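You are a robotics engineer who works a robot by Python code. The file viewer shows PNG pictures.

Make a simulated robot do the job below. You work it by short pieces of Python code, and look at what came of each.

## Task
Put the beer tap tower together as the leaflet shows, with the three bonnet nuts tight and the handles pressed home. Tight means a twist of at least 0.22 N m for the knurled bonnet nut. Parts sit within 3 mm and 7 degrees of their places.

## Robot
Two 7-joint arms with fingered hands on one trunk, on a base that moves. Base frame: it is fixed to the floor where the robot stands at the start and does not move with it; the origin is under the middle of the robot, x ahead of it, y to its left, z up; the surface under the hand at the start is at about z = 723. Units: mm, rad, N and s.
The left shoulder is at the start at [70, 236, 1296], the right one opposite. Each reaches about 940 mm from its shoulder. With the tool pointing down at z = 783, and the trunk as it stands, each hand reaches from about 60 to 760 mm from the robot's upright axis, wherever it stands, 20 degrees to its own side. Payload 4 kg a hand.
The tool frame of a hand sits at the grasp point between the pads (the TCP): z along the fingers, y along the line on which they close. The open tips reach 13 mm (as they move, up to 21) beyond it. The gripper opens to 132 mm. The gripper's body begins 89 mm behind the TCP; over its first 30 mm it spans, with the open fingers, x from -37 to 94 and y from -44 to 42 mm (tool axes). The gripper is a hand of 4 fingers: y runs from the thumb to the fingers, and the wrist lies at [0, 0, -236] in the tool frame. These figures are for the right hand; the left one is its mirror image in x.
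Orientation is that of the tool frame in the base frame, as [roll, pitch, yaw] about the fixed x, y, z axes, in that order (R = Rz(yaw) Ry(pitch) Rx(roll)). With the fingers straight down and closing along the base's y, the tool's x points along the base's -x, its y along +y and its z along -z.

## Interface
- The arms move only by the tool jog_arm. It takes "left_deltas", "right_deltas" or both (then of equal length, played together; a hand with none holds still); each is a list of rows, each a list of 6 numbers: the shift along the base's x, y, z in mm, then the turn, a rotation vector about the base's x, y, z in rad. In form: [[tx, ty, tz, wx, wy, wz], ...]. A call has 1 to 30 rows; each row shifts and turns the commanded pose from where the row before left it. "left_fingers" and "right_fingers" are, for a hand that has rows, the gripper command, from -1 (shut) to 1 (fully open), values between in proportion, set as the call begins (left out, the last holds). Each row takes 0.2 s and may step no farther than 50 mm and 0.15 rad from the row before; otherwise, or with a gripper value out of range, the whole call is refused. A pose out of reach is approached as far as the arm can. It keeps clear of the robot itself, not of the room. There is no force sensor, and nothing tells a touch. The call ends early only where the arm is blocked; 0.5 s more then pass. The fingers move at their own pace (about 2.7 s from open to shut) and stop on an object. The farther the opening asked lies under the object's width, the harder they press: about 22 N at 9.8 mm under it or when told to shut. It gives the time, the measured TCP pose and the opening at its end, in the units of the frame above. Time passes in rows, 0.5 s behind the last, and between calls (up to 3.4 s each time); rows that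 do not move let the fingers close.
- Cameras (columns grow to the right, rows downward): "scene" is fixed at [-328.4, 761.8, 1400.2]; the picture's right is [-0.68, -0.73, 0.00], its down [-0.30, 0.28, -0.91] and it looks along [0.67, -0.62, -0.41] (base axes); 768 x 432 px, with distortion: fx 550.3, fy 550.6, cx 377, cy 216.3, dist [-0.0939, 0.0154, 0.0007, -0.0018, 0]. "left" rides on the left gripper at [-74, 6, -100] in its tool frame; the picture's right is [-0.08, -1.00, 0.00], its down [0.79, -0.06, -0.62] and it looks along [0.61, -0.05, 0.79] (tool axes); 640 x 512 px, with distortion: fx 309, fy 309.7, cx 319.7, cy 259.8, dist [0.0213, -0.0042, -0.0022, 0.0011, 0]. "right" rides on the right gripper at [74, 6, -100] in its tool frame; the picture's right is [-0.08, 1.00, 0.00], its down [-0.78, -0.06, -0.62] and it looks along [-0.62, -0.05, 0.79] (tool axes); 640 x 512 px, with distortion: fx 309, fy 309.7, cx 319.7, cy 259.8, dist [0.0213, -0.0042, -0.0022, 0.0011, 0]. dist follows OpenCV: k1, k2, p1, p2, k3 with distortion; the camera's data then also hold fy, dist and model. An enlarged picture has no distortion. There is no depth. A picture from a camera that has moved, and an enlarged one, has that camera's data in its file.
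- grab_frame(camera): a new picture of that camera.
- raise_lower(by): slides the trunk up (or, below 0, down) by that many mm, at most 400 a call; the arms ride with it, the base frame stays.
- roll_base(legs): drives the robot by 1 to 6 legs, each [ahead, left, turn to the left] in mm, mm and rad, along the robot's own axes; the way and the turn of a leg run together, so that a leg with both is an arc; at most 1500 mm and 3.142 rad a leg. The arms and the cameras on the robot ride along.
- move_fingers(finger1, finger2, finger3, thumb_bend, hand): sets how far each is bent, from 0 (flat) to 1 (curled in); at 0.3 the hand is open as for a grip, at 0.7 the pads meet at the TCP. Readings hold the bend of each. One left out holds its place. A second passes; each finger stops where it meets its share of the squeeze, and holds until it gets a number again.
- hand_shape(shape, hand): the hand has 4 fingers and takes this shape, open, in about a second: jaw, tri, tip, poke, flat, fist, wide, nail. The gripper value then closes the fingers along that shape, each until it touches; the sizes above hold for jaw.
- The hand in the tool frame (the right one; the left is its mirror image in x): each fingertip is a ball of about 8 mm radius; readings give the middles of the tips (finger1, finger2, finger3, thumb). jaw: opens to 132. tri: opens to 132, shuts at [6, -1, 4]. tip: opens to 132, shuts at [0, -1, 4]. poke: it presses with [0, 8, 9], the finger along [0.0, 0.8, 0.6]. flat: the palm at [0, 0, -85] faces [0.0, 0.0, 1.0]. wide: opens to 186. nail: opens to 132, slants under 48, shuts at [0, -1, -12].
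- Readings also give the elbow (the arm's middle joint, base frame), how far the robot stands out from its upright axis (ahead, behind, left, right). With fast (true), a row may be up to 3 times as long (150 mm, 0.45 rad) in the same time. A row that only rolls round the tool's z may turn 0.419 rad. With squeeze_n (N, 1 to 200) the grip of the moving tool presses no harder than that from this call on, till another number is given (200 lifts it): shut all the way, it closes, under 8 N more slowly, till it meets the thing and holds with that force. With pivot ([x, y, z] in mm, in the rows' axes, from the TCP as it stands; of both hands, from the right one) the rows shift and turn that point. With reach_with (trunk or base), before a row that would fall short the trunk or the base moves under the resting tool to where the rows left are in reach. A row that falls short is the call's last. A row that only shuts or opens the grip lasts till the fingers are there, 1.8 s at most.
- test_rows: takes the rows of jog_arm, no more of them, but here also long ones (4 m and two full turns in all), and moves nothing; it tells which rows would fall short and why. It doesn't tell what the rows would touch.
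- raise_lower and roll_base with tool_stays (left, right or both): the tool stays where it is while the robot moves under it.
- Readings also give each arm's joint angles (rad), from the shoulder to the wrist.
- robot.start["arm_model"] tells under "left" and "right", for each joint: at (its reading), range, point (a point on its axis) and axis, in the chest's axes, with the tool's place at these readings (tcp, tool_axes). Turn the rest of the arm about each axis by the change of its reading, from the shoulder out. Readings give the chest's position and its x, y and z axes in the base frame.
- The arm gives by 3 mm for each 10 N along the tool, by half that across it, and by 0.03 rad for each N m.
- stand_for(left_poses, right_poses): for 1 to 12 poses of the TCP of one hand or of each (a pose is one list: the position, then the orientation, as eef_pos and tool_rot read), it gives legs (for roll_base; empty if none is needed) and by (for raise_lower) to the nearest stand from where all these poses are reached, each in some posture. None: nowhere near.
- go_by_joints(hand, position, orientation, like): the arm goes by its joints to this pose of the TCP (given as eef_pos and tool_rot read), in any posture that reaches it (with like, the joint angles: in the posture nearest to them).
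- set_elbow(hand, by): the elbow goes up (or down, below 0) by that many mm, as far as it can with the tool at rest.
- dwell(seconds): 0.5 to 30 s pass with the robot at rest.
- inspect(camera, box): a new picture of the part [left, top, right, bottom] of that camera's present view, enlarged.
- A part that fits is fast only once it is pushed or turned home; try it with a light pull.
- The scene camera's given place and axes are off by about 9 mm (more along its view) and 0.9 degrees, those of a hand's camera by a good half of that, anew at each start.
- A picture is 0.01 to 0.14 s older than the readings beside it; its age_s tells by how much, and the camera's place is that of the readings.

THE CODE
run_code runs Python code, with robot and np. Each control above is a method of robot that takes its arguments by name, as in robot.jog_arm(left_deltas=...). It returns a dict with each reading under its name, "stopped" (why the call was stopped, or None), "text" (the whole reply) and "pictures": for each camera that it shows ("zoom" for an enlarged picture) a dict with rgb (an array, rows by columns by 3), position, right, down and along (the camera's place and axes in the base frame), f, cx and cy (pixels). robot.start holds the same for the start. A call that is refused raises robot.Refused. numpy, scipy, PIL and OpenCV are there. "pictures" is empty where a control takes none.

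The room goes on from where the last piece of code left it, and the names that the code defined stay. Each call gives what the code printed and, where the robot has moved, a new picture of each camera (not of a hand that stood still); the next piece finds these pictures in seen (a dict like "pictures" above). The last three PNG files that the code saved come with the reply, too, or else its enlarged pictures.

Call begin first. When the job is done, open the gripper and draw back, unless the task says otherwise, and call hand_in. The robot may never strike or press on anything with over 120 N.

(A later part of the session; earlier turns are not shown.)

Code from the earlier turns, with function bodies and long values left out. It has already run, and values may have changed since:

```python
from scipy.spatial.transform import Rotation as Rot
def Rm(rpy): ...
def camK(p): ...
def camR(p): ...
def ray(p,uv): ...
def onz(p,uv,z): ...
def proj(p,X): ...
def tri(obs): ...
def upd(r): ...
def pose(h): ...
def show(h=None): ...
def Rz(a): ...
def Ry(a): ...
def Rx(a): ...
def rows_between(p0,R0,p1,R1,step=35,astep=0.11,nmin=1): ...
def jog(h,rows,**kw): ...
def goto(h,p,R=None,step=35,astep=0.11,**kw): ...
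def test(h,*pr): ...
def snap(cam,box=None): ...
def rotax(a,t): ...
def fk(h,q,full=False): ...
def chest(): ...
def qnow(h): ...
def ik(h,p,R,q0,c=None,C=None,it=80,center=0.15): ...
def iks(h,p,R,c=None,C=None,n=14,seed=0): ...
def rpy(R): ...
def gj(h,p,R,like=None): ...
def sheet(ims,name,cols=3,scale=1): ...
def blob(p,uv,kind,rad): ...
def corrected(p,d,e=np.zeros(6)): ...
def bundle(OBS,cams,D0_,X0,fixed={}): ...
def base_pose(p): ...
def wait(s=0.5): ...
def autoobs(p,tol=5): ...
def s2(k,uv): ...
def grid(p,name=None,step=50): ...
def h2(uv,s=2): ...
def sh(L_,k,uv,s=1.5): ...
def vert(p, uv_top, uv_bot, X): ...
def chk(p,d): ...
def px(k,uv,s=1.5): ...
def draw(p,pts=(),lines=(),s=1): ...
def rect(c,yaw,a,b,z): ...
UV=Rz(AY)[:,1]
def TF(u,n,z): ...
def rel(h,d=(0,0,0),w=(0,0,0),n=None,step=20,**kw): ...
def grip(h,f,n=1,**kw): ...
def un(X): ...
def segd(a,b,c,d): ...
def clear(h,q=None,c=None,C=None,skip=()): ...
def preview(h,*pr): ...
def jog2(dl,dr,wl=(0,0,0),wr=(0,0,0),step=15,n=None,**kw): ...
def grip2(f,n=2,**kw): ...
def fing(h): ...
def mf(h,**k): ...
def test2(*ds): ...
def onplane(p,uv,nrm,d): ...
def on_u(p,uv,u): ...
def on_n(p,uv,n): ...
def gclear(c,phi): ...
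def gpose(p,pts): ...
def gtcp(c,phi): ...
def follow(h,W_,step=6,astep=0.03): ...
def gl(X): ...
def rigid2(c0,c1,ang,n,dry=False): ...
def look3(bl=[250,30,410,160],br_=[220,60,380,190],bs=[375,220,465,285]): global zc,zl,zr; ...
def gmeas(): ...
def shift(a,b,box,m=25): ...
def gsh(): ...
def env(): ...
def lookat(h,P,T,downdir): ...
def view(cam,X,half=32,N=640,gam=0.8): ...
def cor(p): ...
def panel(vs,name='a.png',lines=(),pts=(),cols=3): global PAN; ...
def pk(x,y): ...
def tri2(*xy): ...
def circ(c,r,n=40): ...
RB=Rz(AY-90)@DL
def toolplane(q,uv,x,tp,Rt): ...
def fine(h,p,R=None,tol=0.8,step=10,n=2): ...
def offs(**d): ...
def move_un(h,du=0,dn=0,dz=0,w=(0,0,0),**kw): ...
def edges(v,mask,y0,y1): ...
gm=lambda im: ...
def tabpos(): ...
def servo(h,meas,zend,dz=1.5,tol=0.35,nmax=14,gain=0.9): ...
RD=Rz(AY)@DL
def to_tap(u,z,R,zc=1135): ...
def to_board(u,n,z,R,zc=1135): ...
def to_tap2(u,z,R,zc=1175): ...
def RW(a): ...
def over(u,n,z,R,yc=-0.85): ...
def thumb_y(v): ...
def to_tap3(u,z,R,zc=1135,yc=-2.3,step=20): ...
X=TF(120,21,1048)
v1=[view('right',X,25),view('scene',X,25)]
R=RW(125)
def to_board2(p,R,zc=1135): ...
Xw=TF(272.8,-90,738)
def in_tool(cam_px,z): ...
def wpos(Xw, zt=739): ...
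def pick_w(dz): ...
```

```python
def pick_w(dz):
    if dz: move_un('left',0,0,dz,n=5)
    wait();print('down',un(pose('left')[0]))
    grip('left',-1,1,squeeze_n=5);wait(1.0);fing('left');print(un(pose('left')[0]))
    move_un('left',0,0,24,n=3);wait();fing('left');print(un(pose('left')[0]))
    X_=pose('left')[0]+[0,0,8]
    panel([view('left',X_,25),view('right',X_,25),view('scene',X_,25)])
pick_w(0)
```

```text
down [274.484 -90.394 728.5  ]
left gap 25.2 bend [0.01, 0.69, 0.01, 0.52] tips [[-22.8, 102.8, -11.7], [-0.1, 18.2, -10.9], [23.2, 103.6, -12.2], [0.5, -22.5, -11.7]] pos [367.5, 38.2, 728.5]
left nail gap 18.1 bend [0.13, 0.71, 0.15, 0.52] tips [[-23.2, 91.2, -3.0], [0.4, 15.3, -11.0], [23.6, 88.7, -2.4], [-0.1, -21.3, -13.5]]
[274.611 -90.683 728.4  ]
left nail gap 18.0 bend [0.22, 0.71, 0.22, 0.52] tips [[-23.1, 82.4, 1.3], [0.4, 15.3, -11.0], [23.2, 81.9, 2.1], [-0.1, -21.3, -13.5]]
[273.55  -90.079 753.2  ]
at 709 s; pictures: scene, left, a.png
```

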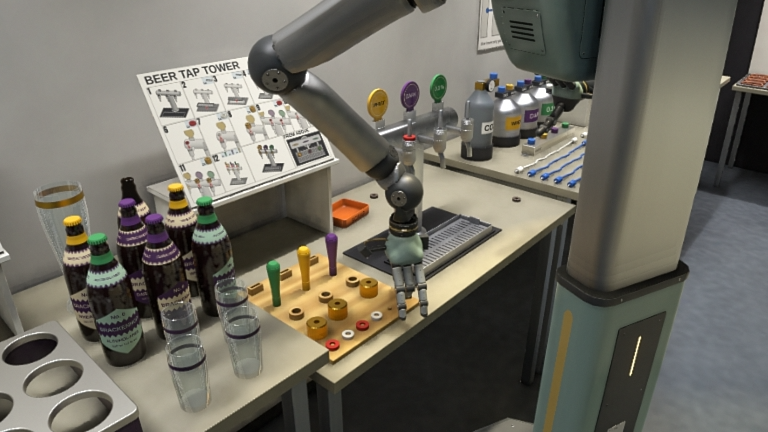

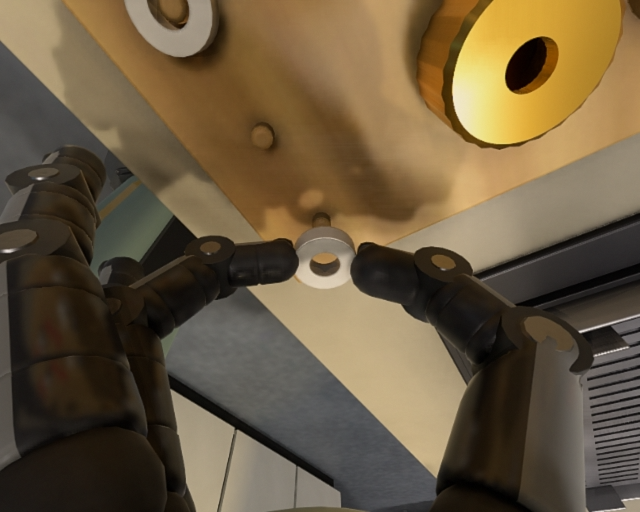

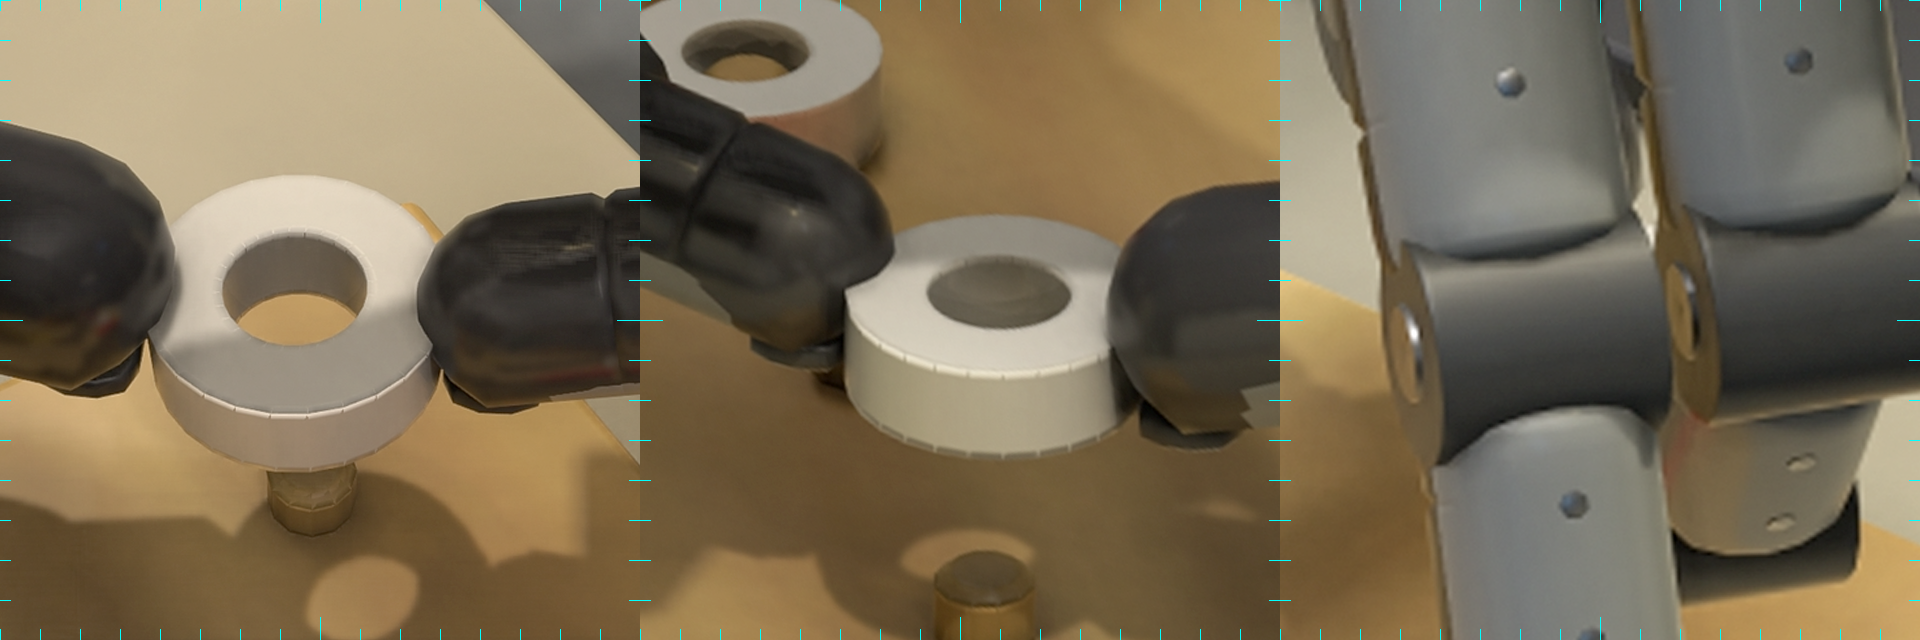

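```python
RBw=Rot.from_rotvec(np.radians(-2.2)*UV).as_matrix()@RB
to_tap3(120.3,1089,RBw,yc=-2.9)
X=TF(120,21,1090)
panel([view('left',X,25),view('right',X,25),view('scene',X,25)])
```

```text
left preview worst (55, 'palm', 'badgeL') q [ 1.953  0.545 -2.13   2.262 -1.114  0.003  0.473] ok
err [-0.349 -0.661 -1.689]
left nail gap 16.0 bend [0.22, 0.72, 0.22, 0.53] tips [[-23.1, 82.4, 1.3], [0.2, 14.0, -11.2], [23.2, 81.9, 2.1], [0.1, -19.9, -12.2]]
[ 121.584   17.671 1086.5  ]
at 718 s; pictures: scene, left, a.png
```

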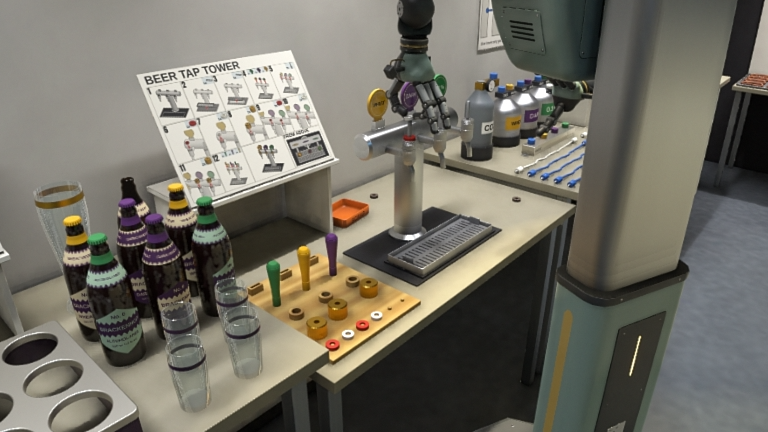

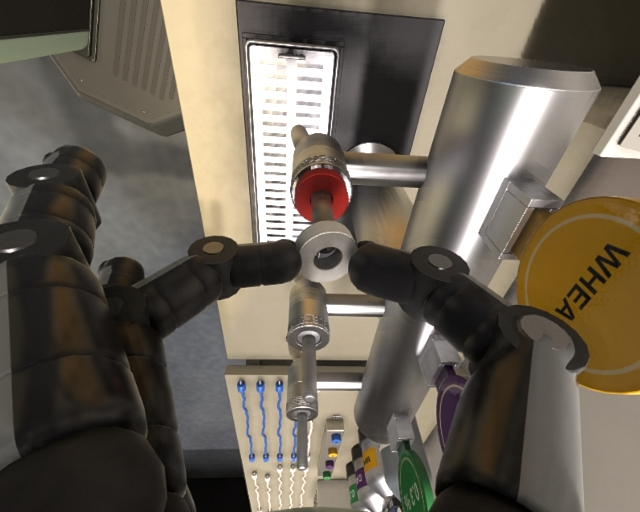

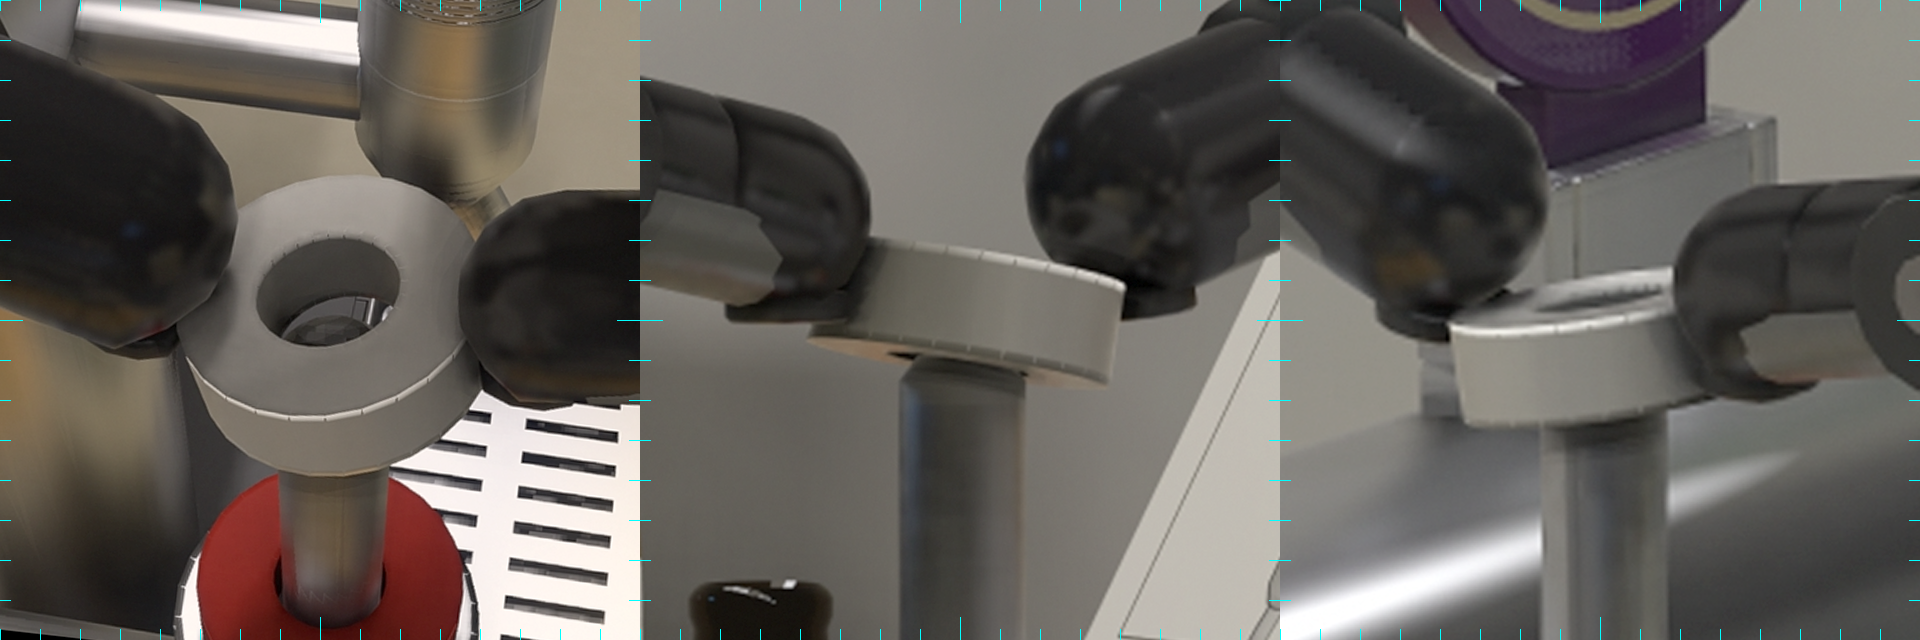

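```python
move_un('left',0,0,-12,w=-3*UV,n=7);print(un(pose('left')[0]));fing('left')
X=TF(120,21,1078)
panel([view('left',X,25),view('right',X,25),view('scene',X,25)])
```

```text
[ 118.65    17.899 1075.9  ]
left nail gap 15.9 bend [0.22, 0.72, 0.22, 0.53] tips [[-23.1, 82.4, 1.3], [0.2, 14.0, -11.2], [23.2, 81.9, 2.1], [0.1, -19.9, -12.2]]
at 719 s; pictures: scene, left, a.png
```

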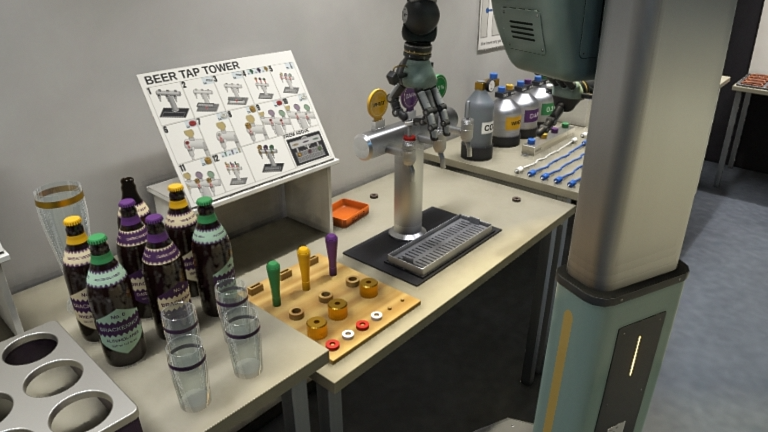

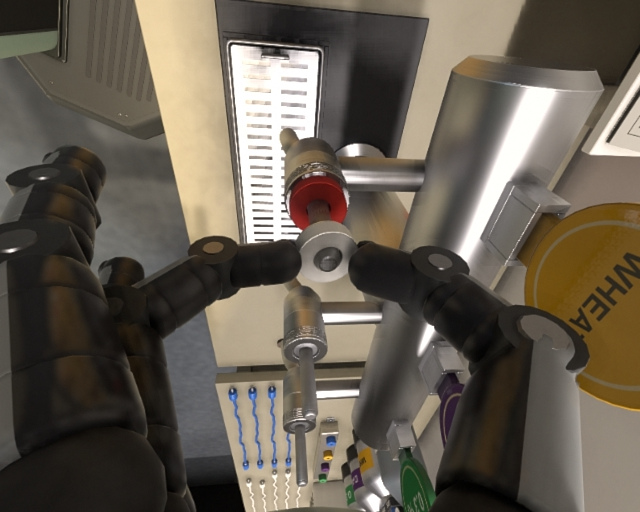

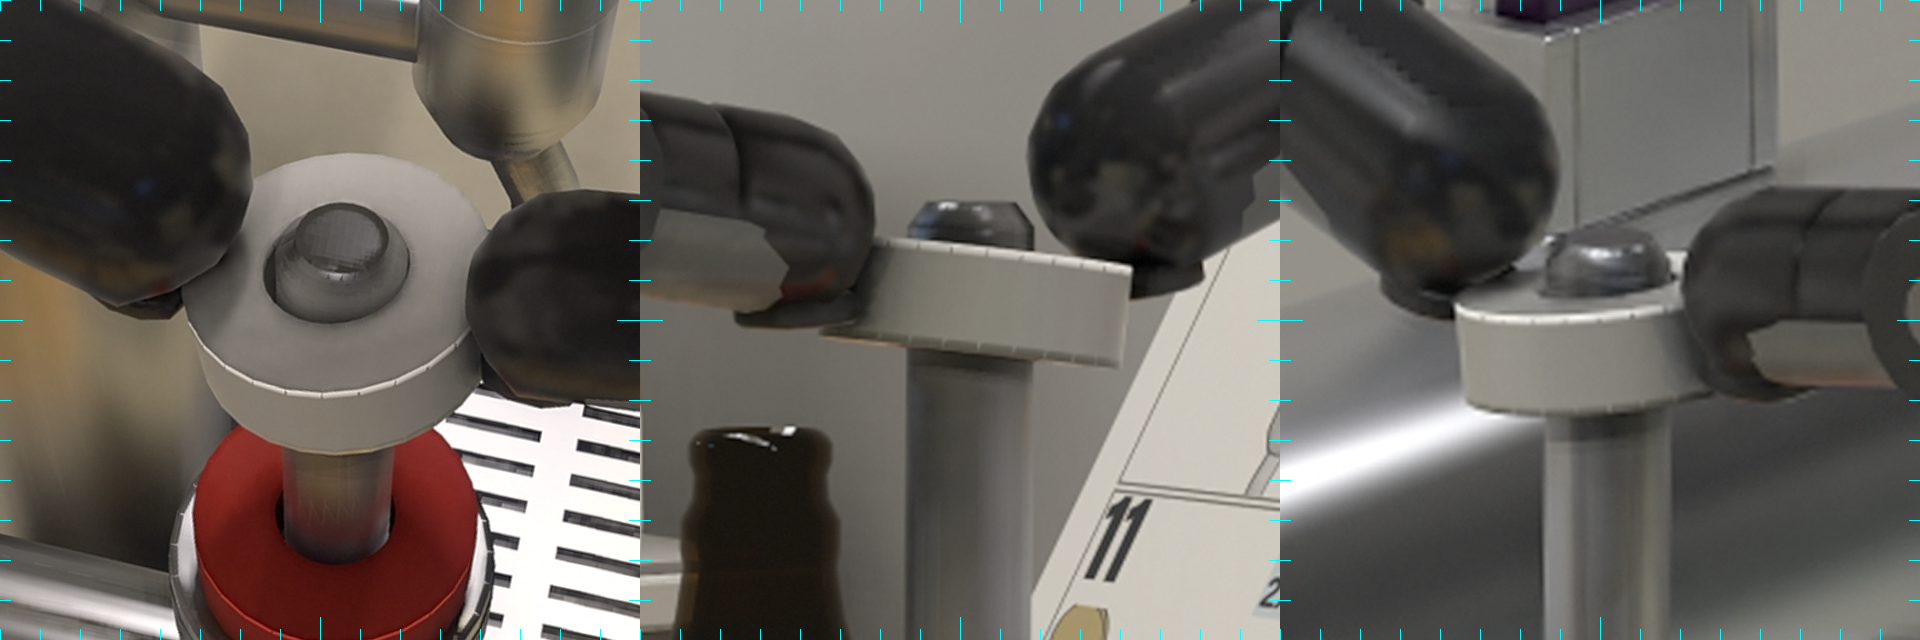

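```python
move_un('left',0.8,0,-25.5,n=13);wait();print(un(pose('left')[0]));fing('left')
X=TF(120,21,1052)
v1=[view('right',X,25)]
grip('left',-0.47,4)
move_un('left',0,0,70,n=6);wait()
panel(v1+[view('right',X,25),view('scene',X,25)])
```

```text
[ 121.096   17.525 1051.   ]
left nail gap 15.9 bend [0.22, 0.72, 0.22, 0.53] tips [[-23.1, 82.4, 1.3], [0.2, 14.0, -11.2], [23.2, 81.9, 2.1], [0.1, -19.9, -12.2]]
left gap 34.8 bend [0.04, 0.64, 0.01, 0.46] tips [[-22.8, 99.6, -9.3], [-0.4, 25.6, -10.4], [22.7, 102.2, -11.8], [-0.2, -28.7, -12.1]] pos [490.1, -105.4, 1049.7]
at 727 s; pictures: scene, left, a.png
```

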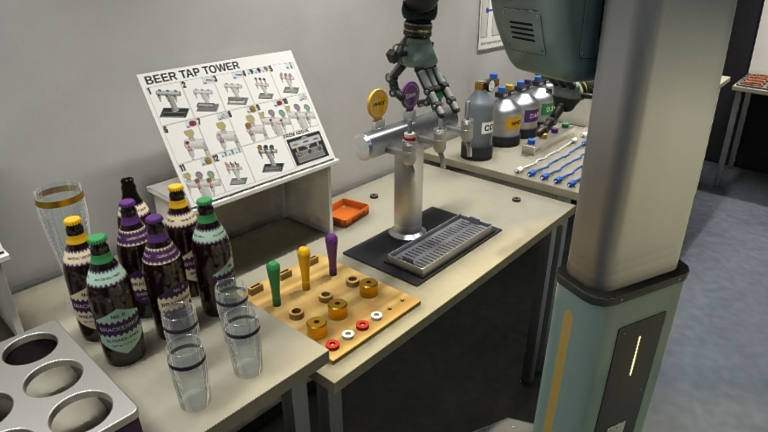

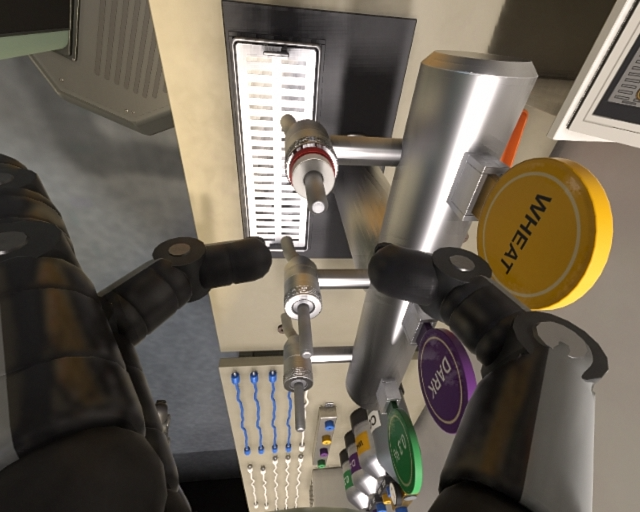

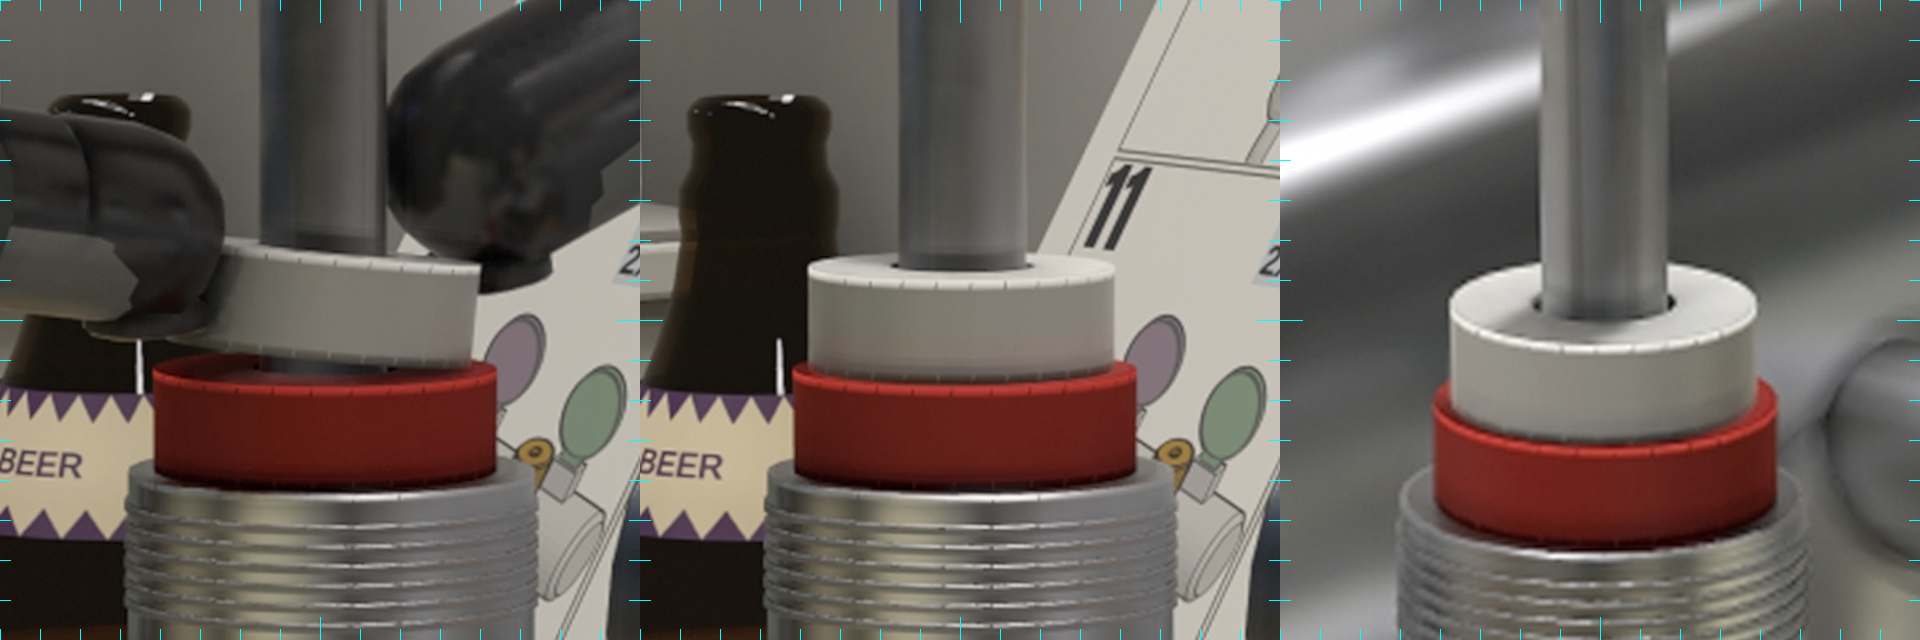

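```python
for k,(a,b,r) in env().items():
    if k.startswith(('gl','bot','neck')): print(k,un(a),un(b),r)
r=robot.hand_shape(shape='jaw',hand='left');upd(r)
grip('left',-0.12,3)
R=RW(55)
to_board2(TF(477.2,-37.9,860),R)
Xn=TF(477.2,-37.9,750)
panel([view('left',Xn,35),view('right',Xn,35),view('scene',Xn,35),view('right',TF(520,-50,830),150),view('scene',TF(520,-50,830),150)])
```

```text
bottle95 [605.  95. 830.] [605.  95. 935.] 34
neck95 [605.  95. 935.] [ 605.   95. 1020.] 17
bottle192 [605. 192. 830.] [605. 192. 935.] 34
neck192 [605. 192. 935.] [ 605.  192. 1020.] 17
bottle290 [605. 290. 830.] [605. 290. 935.] 34
neck290 [605. 290. 935.] [ 605.  290. 1020.] 17
glass [ 623.632 -100.504  880.   ] [615.737 -15.872 880.   ] 40
left gap 58.8 bend [0.52, 0.52, 0.52, 0.52] tips [[-22.6, 37.0, 5.3], [-0.1, 36.8, 5.7], [23.4, 36.1, 4.7], [-0.3, -40.5, 4.4]] pos [489.2, -105.0, 1119.6]
left preview worst (58, 'cam', 'glass') q [ 0.848  1.573 -1.93   2.049 -0.54  -0.417 -0.312] ok
err [0.464 1.884 2.2  ]
[478.824 -37.182 862.2  ]
at 737 s; pictures: scene, left, a.png
```

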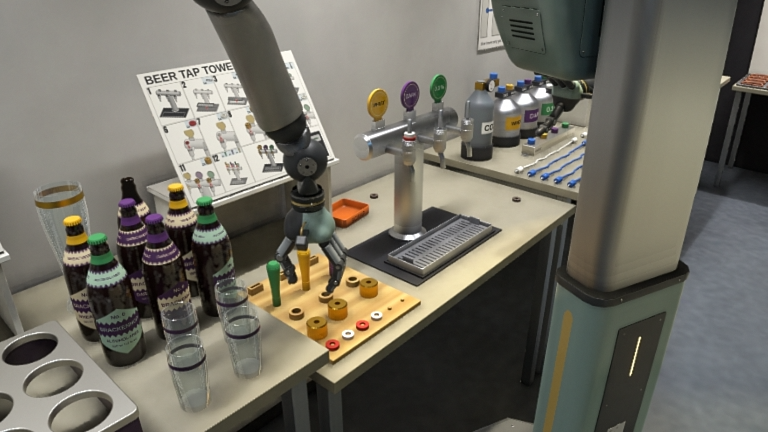

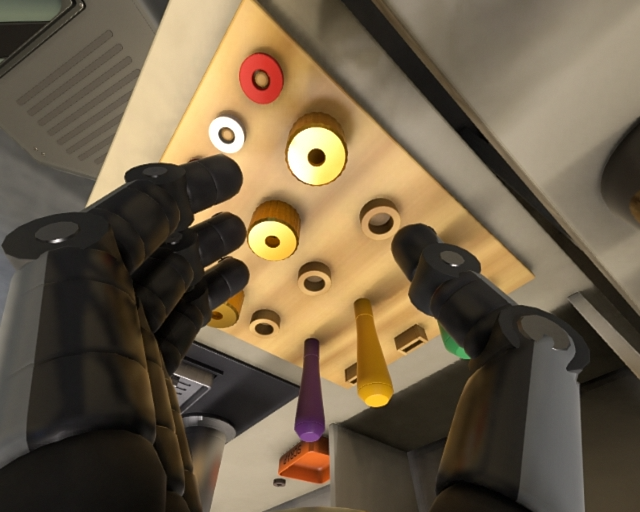

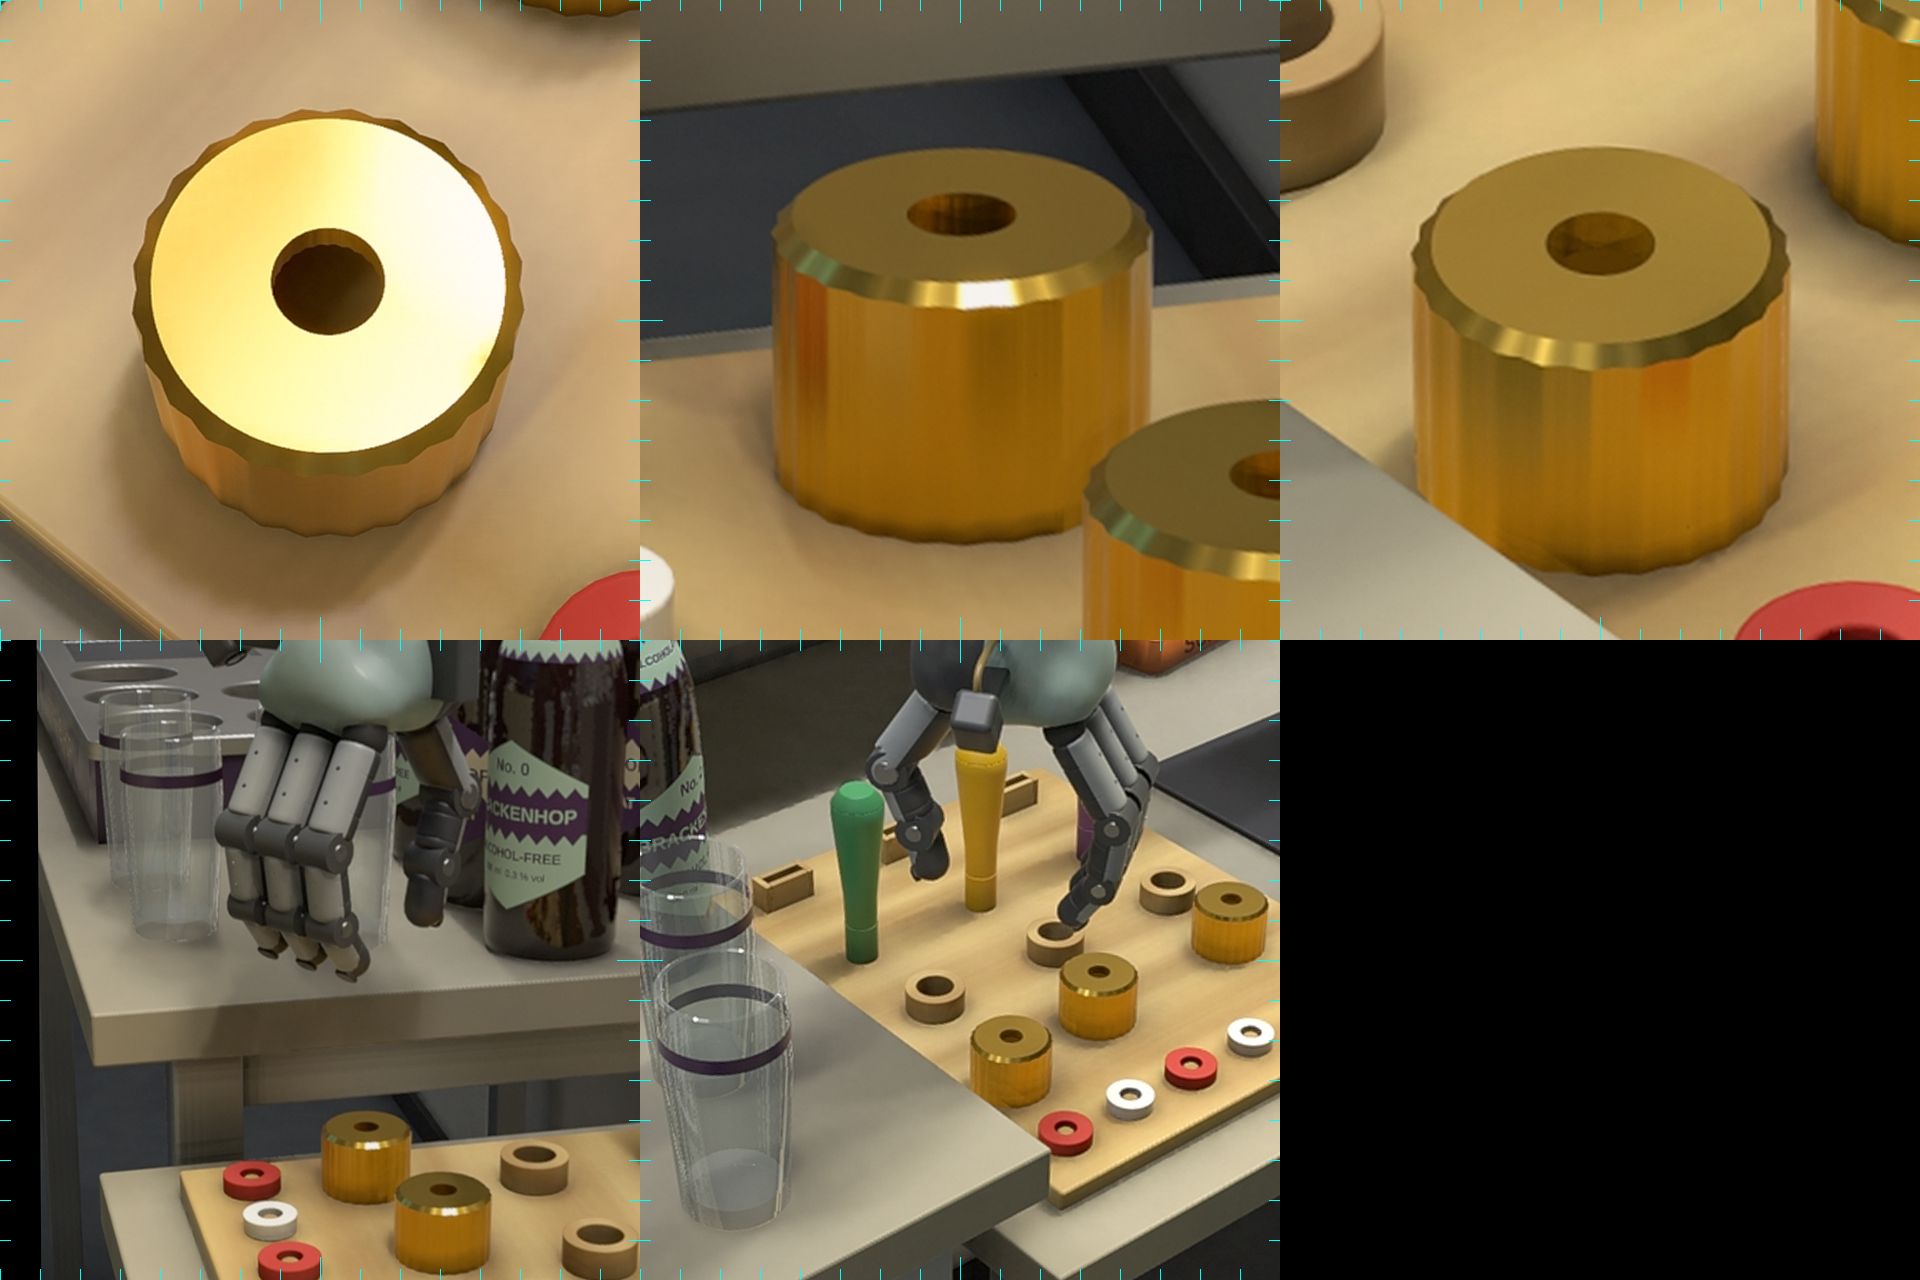

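```python
c=tri2((92,1017),(1050,1155))
e=tri2((94,1065),(1048,1193))
t=tri2((328,281),(961,214),(1601,243))
print(un(onz(*pk(640+0,870),c[2])) if False else '')
v,px=pk(755,937);print('edge',un(onz(v,px,c[2])))
v,px=pk(630,976);print('edge',un(onz(v,px,c[2])))
```

```text
un [ 554.966 -154.991  796.91 ] [0.86, 0.86]
  un [ 553.904 -154.231  773.329] [0.22, 0.22]
  un [477.193 -38.267 761.826] [0.71, 0.89, 1.07]

edge [555.519  70.264 796.91 ]
edge [558.191 121.32  796.91 ]
at 737 s; pictures: none, as the robot has not moved
```

```python
R=RW(55)
goto('left',over(477.2,-38.1,790,R,-1),R,step=20)
fine('left',over(477.2,-38.1,757,R,-1),R)
panel([view('left',Xn,45),view('right',Xn,45),view('scene',Xn,45)])
```

```text
left err [ 0.826 -1.25  -2.   ] [ 0.109  0.048 -0.177]
left err [-0.974  0.45  -0.5  ] [ 0.109  0.048 -0.177]
left at [477.236 -39.54  756.2  ]
at 740 s; pictures: scene, left, a.png
```

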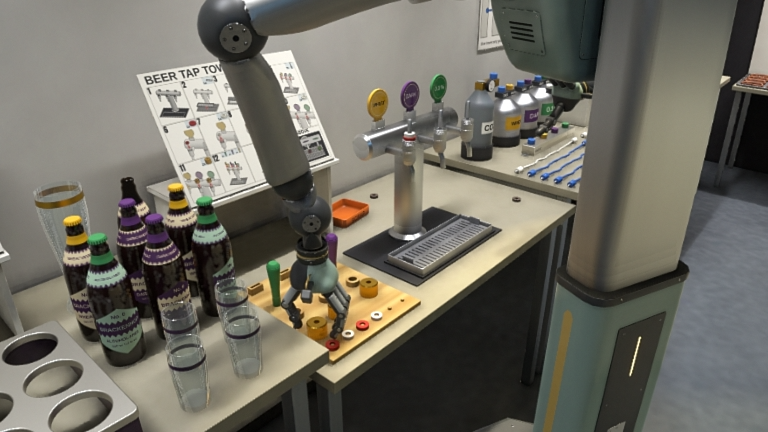

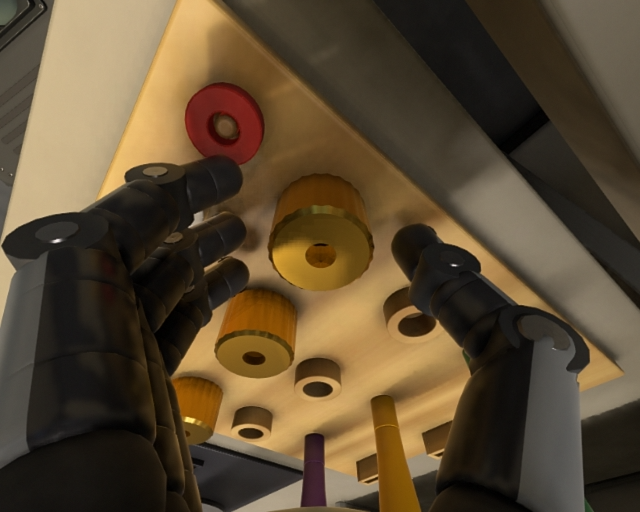

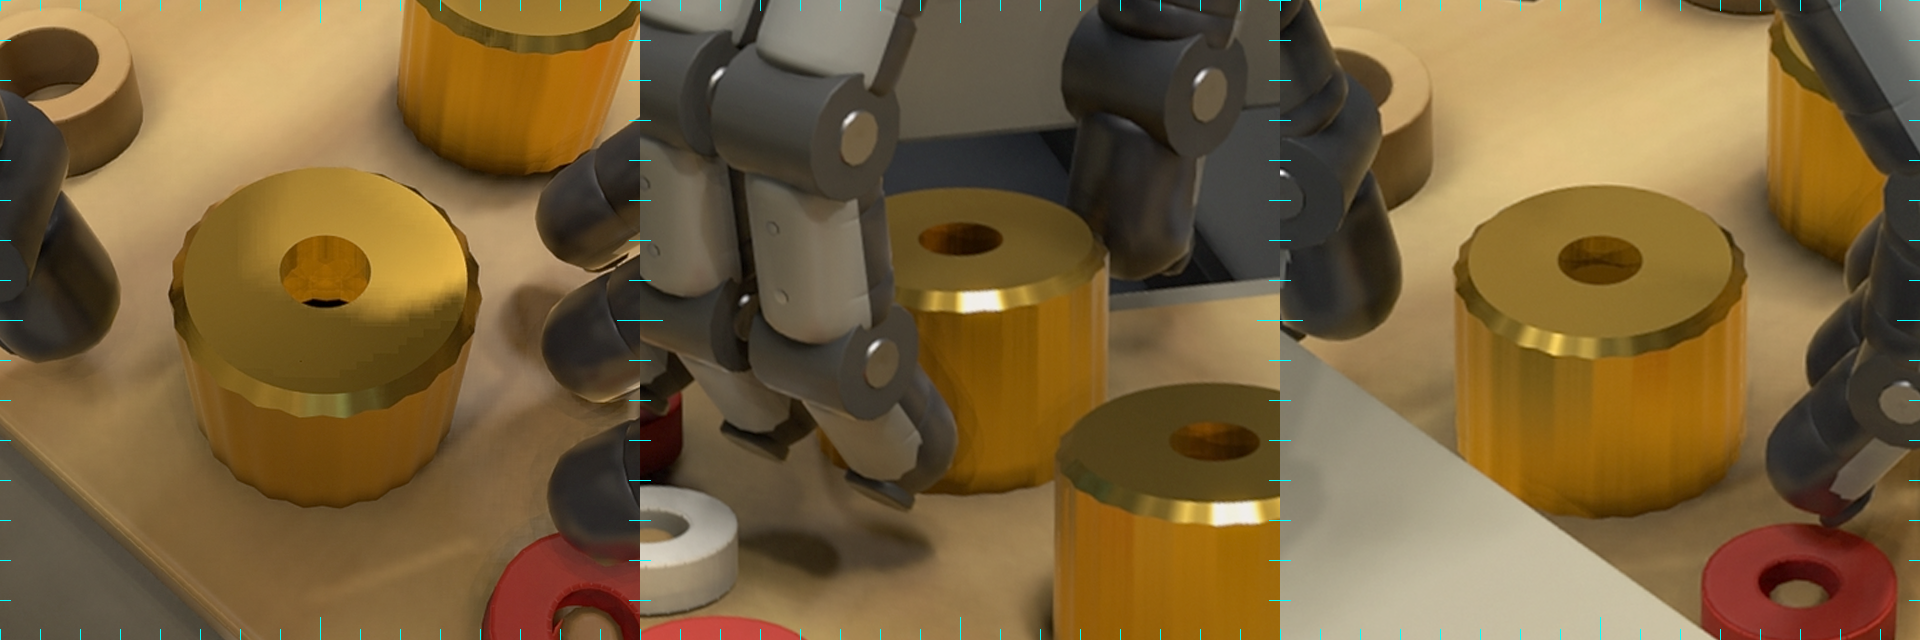

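```python
grip('left',-0.3,2,squeeze_n=12);grip('left',-0.45,2);grip('left',-1,3);wait();fing('left')
panel([view('left',Xn,45),view('right',Xn,45),view('scene',Xn,45)])
```

```text
left gap 45.7 bend [0.56, 0.56, 0.56, 0.56] tips [[-23.4, 30.6, 4.6], [-0.1, 30.8, 5.0], [23.1, 30.9, 4.5], [1.3, -33.2, 4.4]] pos [399.4, 245.0, 756.3]
left gap 35.2 bend [0.6, 0.57, 0.61, 0.59] tips [[-23.1, 23.9, 5.3], [0.5, 28.1, 5.5], [23.3, 22.7, 5.7], [-0.1, -27.4, 3.1]] pos [399.3, 244.9, 756.4]
left gap 30.9 bend [0.64, 0.57, 0.64, 0.61] tips [[-23.4, 17.3, 4.0], [0.9, 29.1, 5.9], [22.0, 18.7, 3.5], [0.1, -25.2, 4.1]] pos [400.7, 245.3, 756.8]
left jaw gap 30.8 bend [0.63, 0.57, 0.64, 0.61] tips [[-23.0, 20.1, 3.9], [0.9, 29.1, 5.9], [22.0, 18.7, 3.5], [0.1, -25.2, 4.1]]
at 744 s; pictures: scene, left, a.png
```

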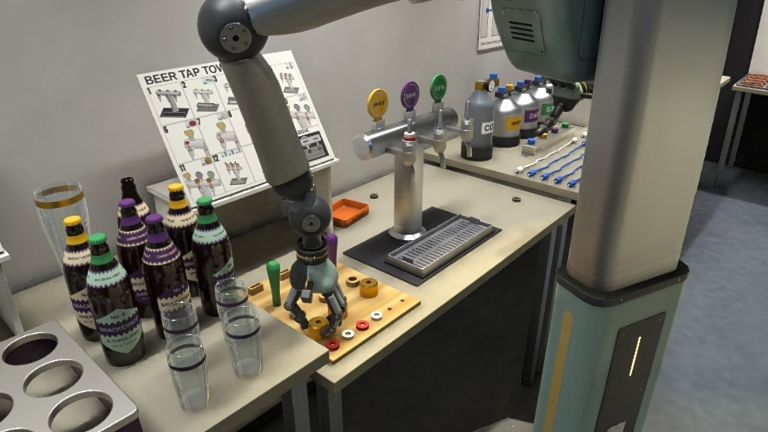

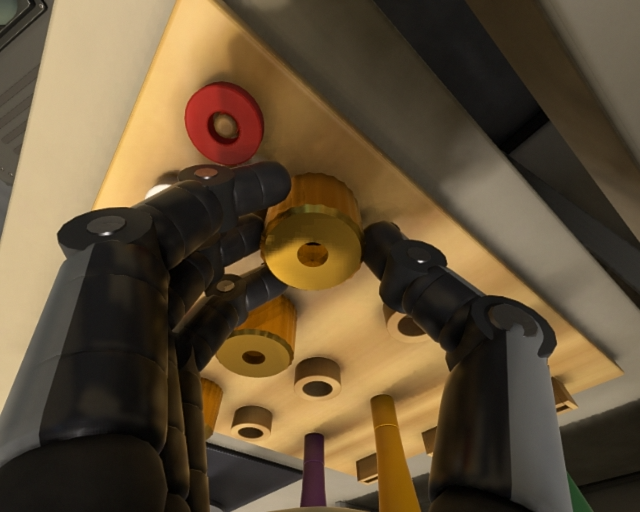

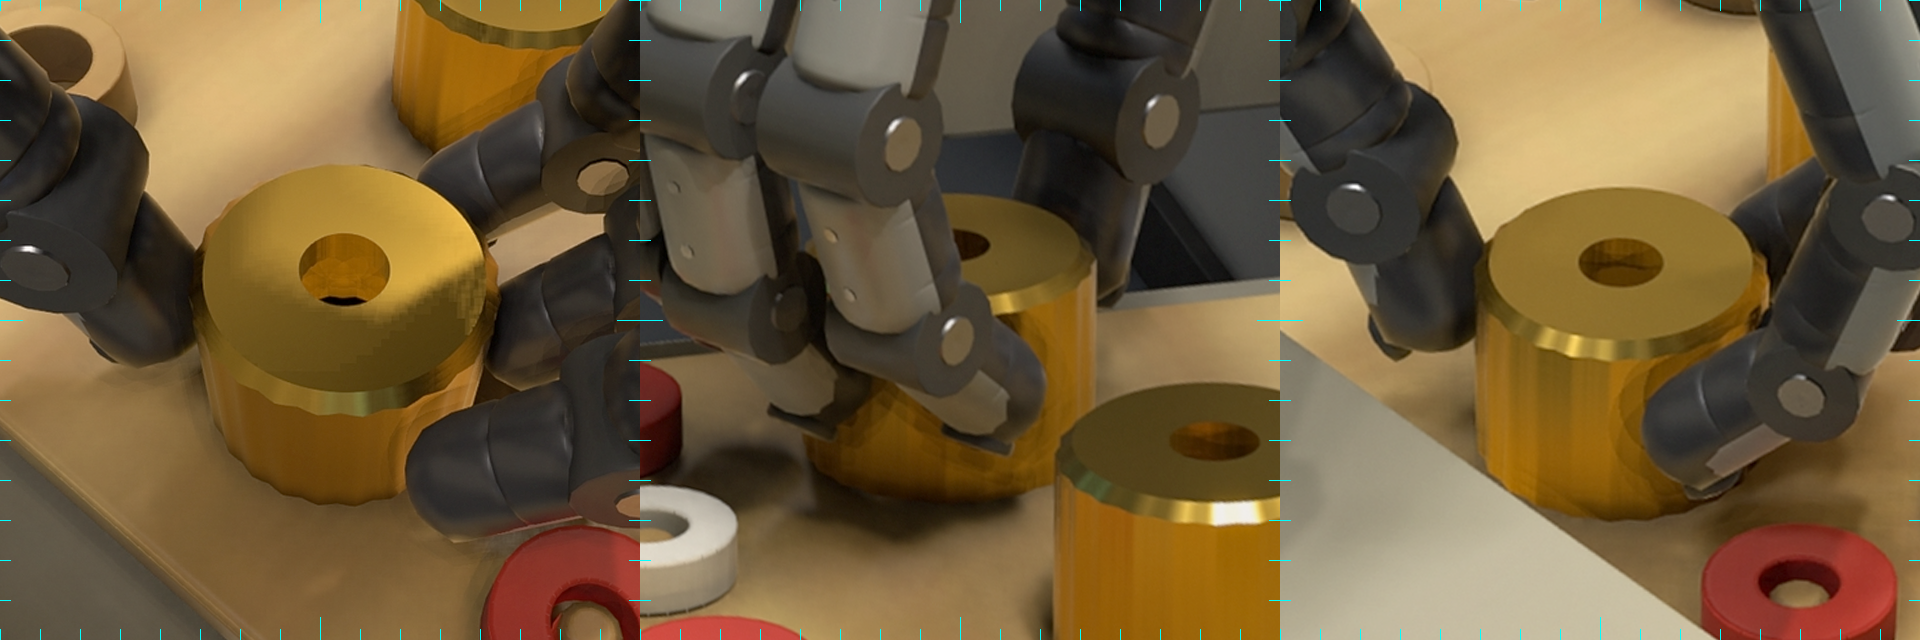

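```python
move_un('left',0,0,30,n=4);move_un('left',-10,0,90,n=5);wait();fing('left')
def to_tap4(u,z,R,zc=1145,yc=2.3,step=22):
    R0=pose('left')[1];u0,n0,z0=un(pose('left')[0])
    w=[(TF(u0,n0,max(z0,870)),R0),(TF(330,20,960),RD),(TF(325,60,zc-20),RD),(TF(230,35,zc),RD),(over(u,21,zc,R,yc),R),(over(u,21,z,R,yc),R)]
    ok=preview('left',*w)
    if ok: follow('left',w,step=step,astep=0.1)
    wait();fing('left');print(un(pose('left')[0]),qnow('left'));return ok
to_tap4(120.3,1120,RW(-40))
X=TF(120,21,1100)
panel([view('left',X,35),view('right',X,35),view('scene',X,35)])
```

```text
left jaw gap 29.8 bend [0.65, 0.57, 0.64, 0.61] tips [[-23.4, 17.3, 3.2], [0.9, 29.1, 5.9], [22.0, 18.7, 3.5], [0.2, -23.7, 2.5]]
left preview worst (75, 'palm', 'badgeL') q [ 2.012  0.586 -2.078  2.266 -1.149  0.125  2.722] ok
err [-1.899  0.152  1.4  ]
left jaw gap 29.6 bend [0.65, 0.58, 0.64, 0.61] tips [[-23.4, 17.3, 3.2], [-0.2, 27.4, 5.9], [23.0, 19.6, 4.7], [0.4, -24.4, 4.1]]
[ 122.182   17.726 1121.7  ] [ 1.967  0.614 -2.011  2.29  -1.213  0.106  2.735]
at 757 s; pictures: scene, left, a.png
```

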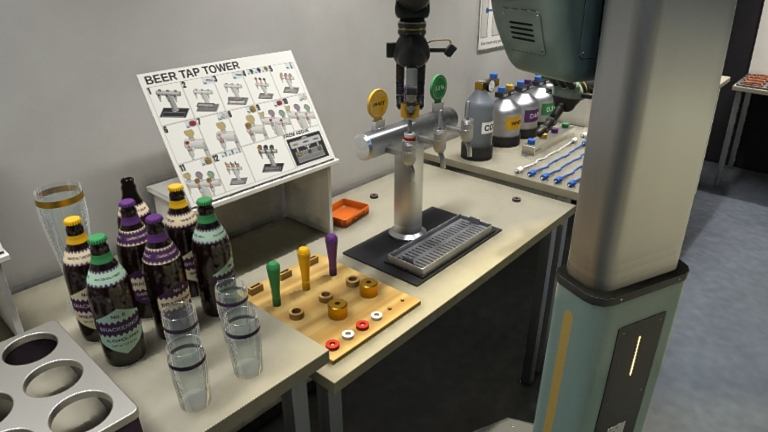

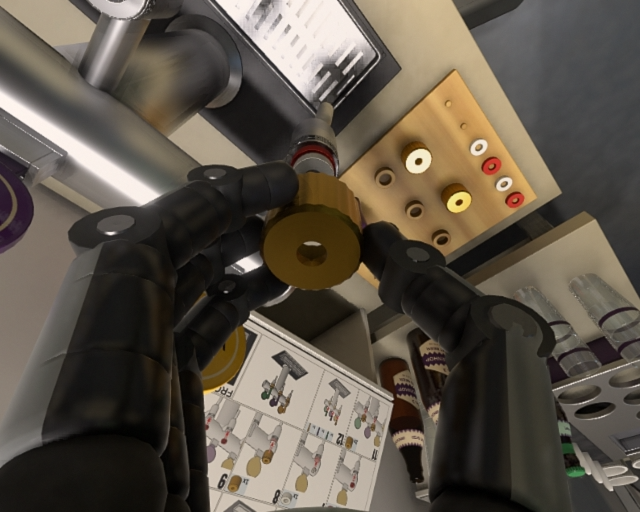

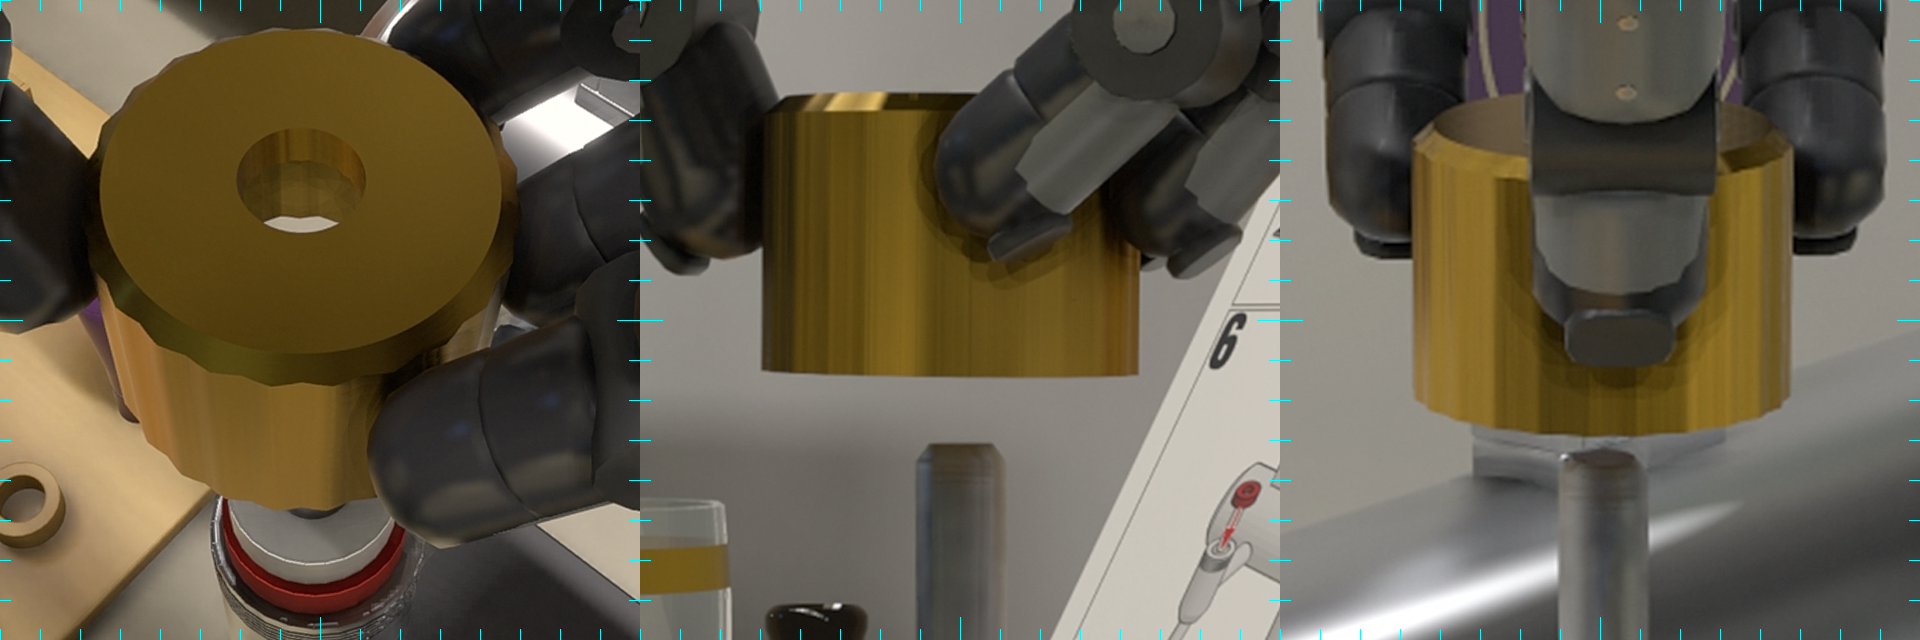

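```python
s=offs(right=-13,scene=0)
move_un('left',-s[0],-s[1],-6,n=3);move_un('left',0,0,-20,n=8);wait();print(un(pose('left')[0]))
X=TF(120,21,1070)
panel([view('left',TF(120,21,1088),35),view('right',X,35),view('scene',X,35)])
```

```text
offset u,n [ 1.19  -0.937] res [-0. -0.]
[ 121.14    18.131 1092.6  ]
at 760 s; pictures: scene, left, a.png
```

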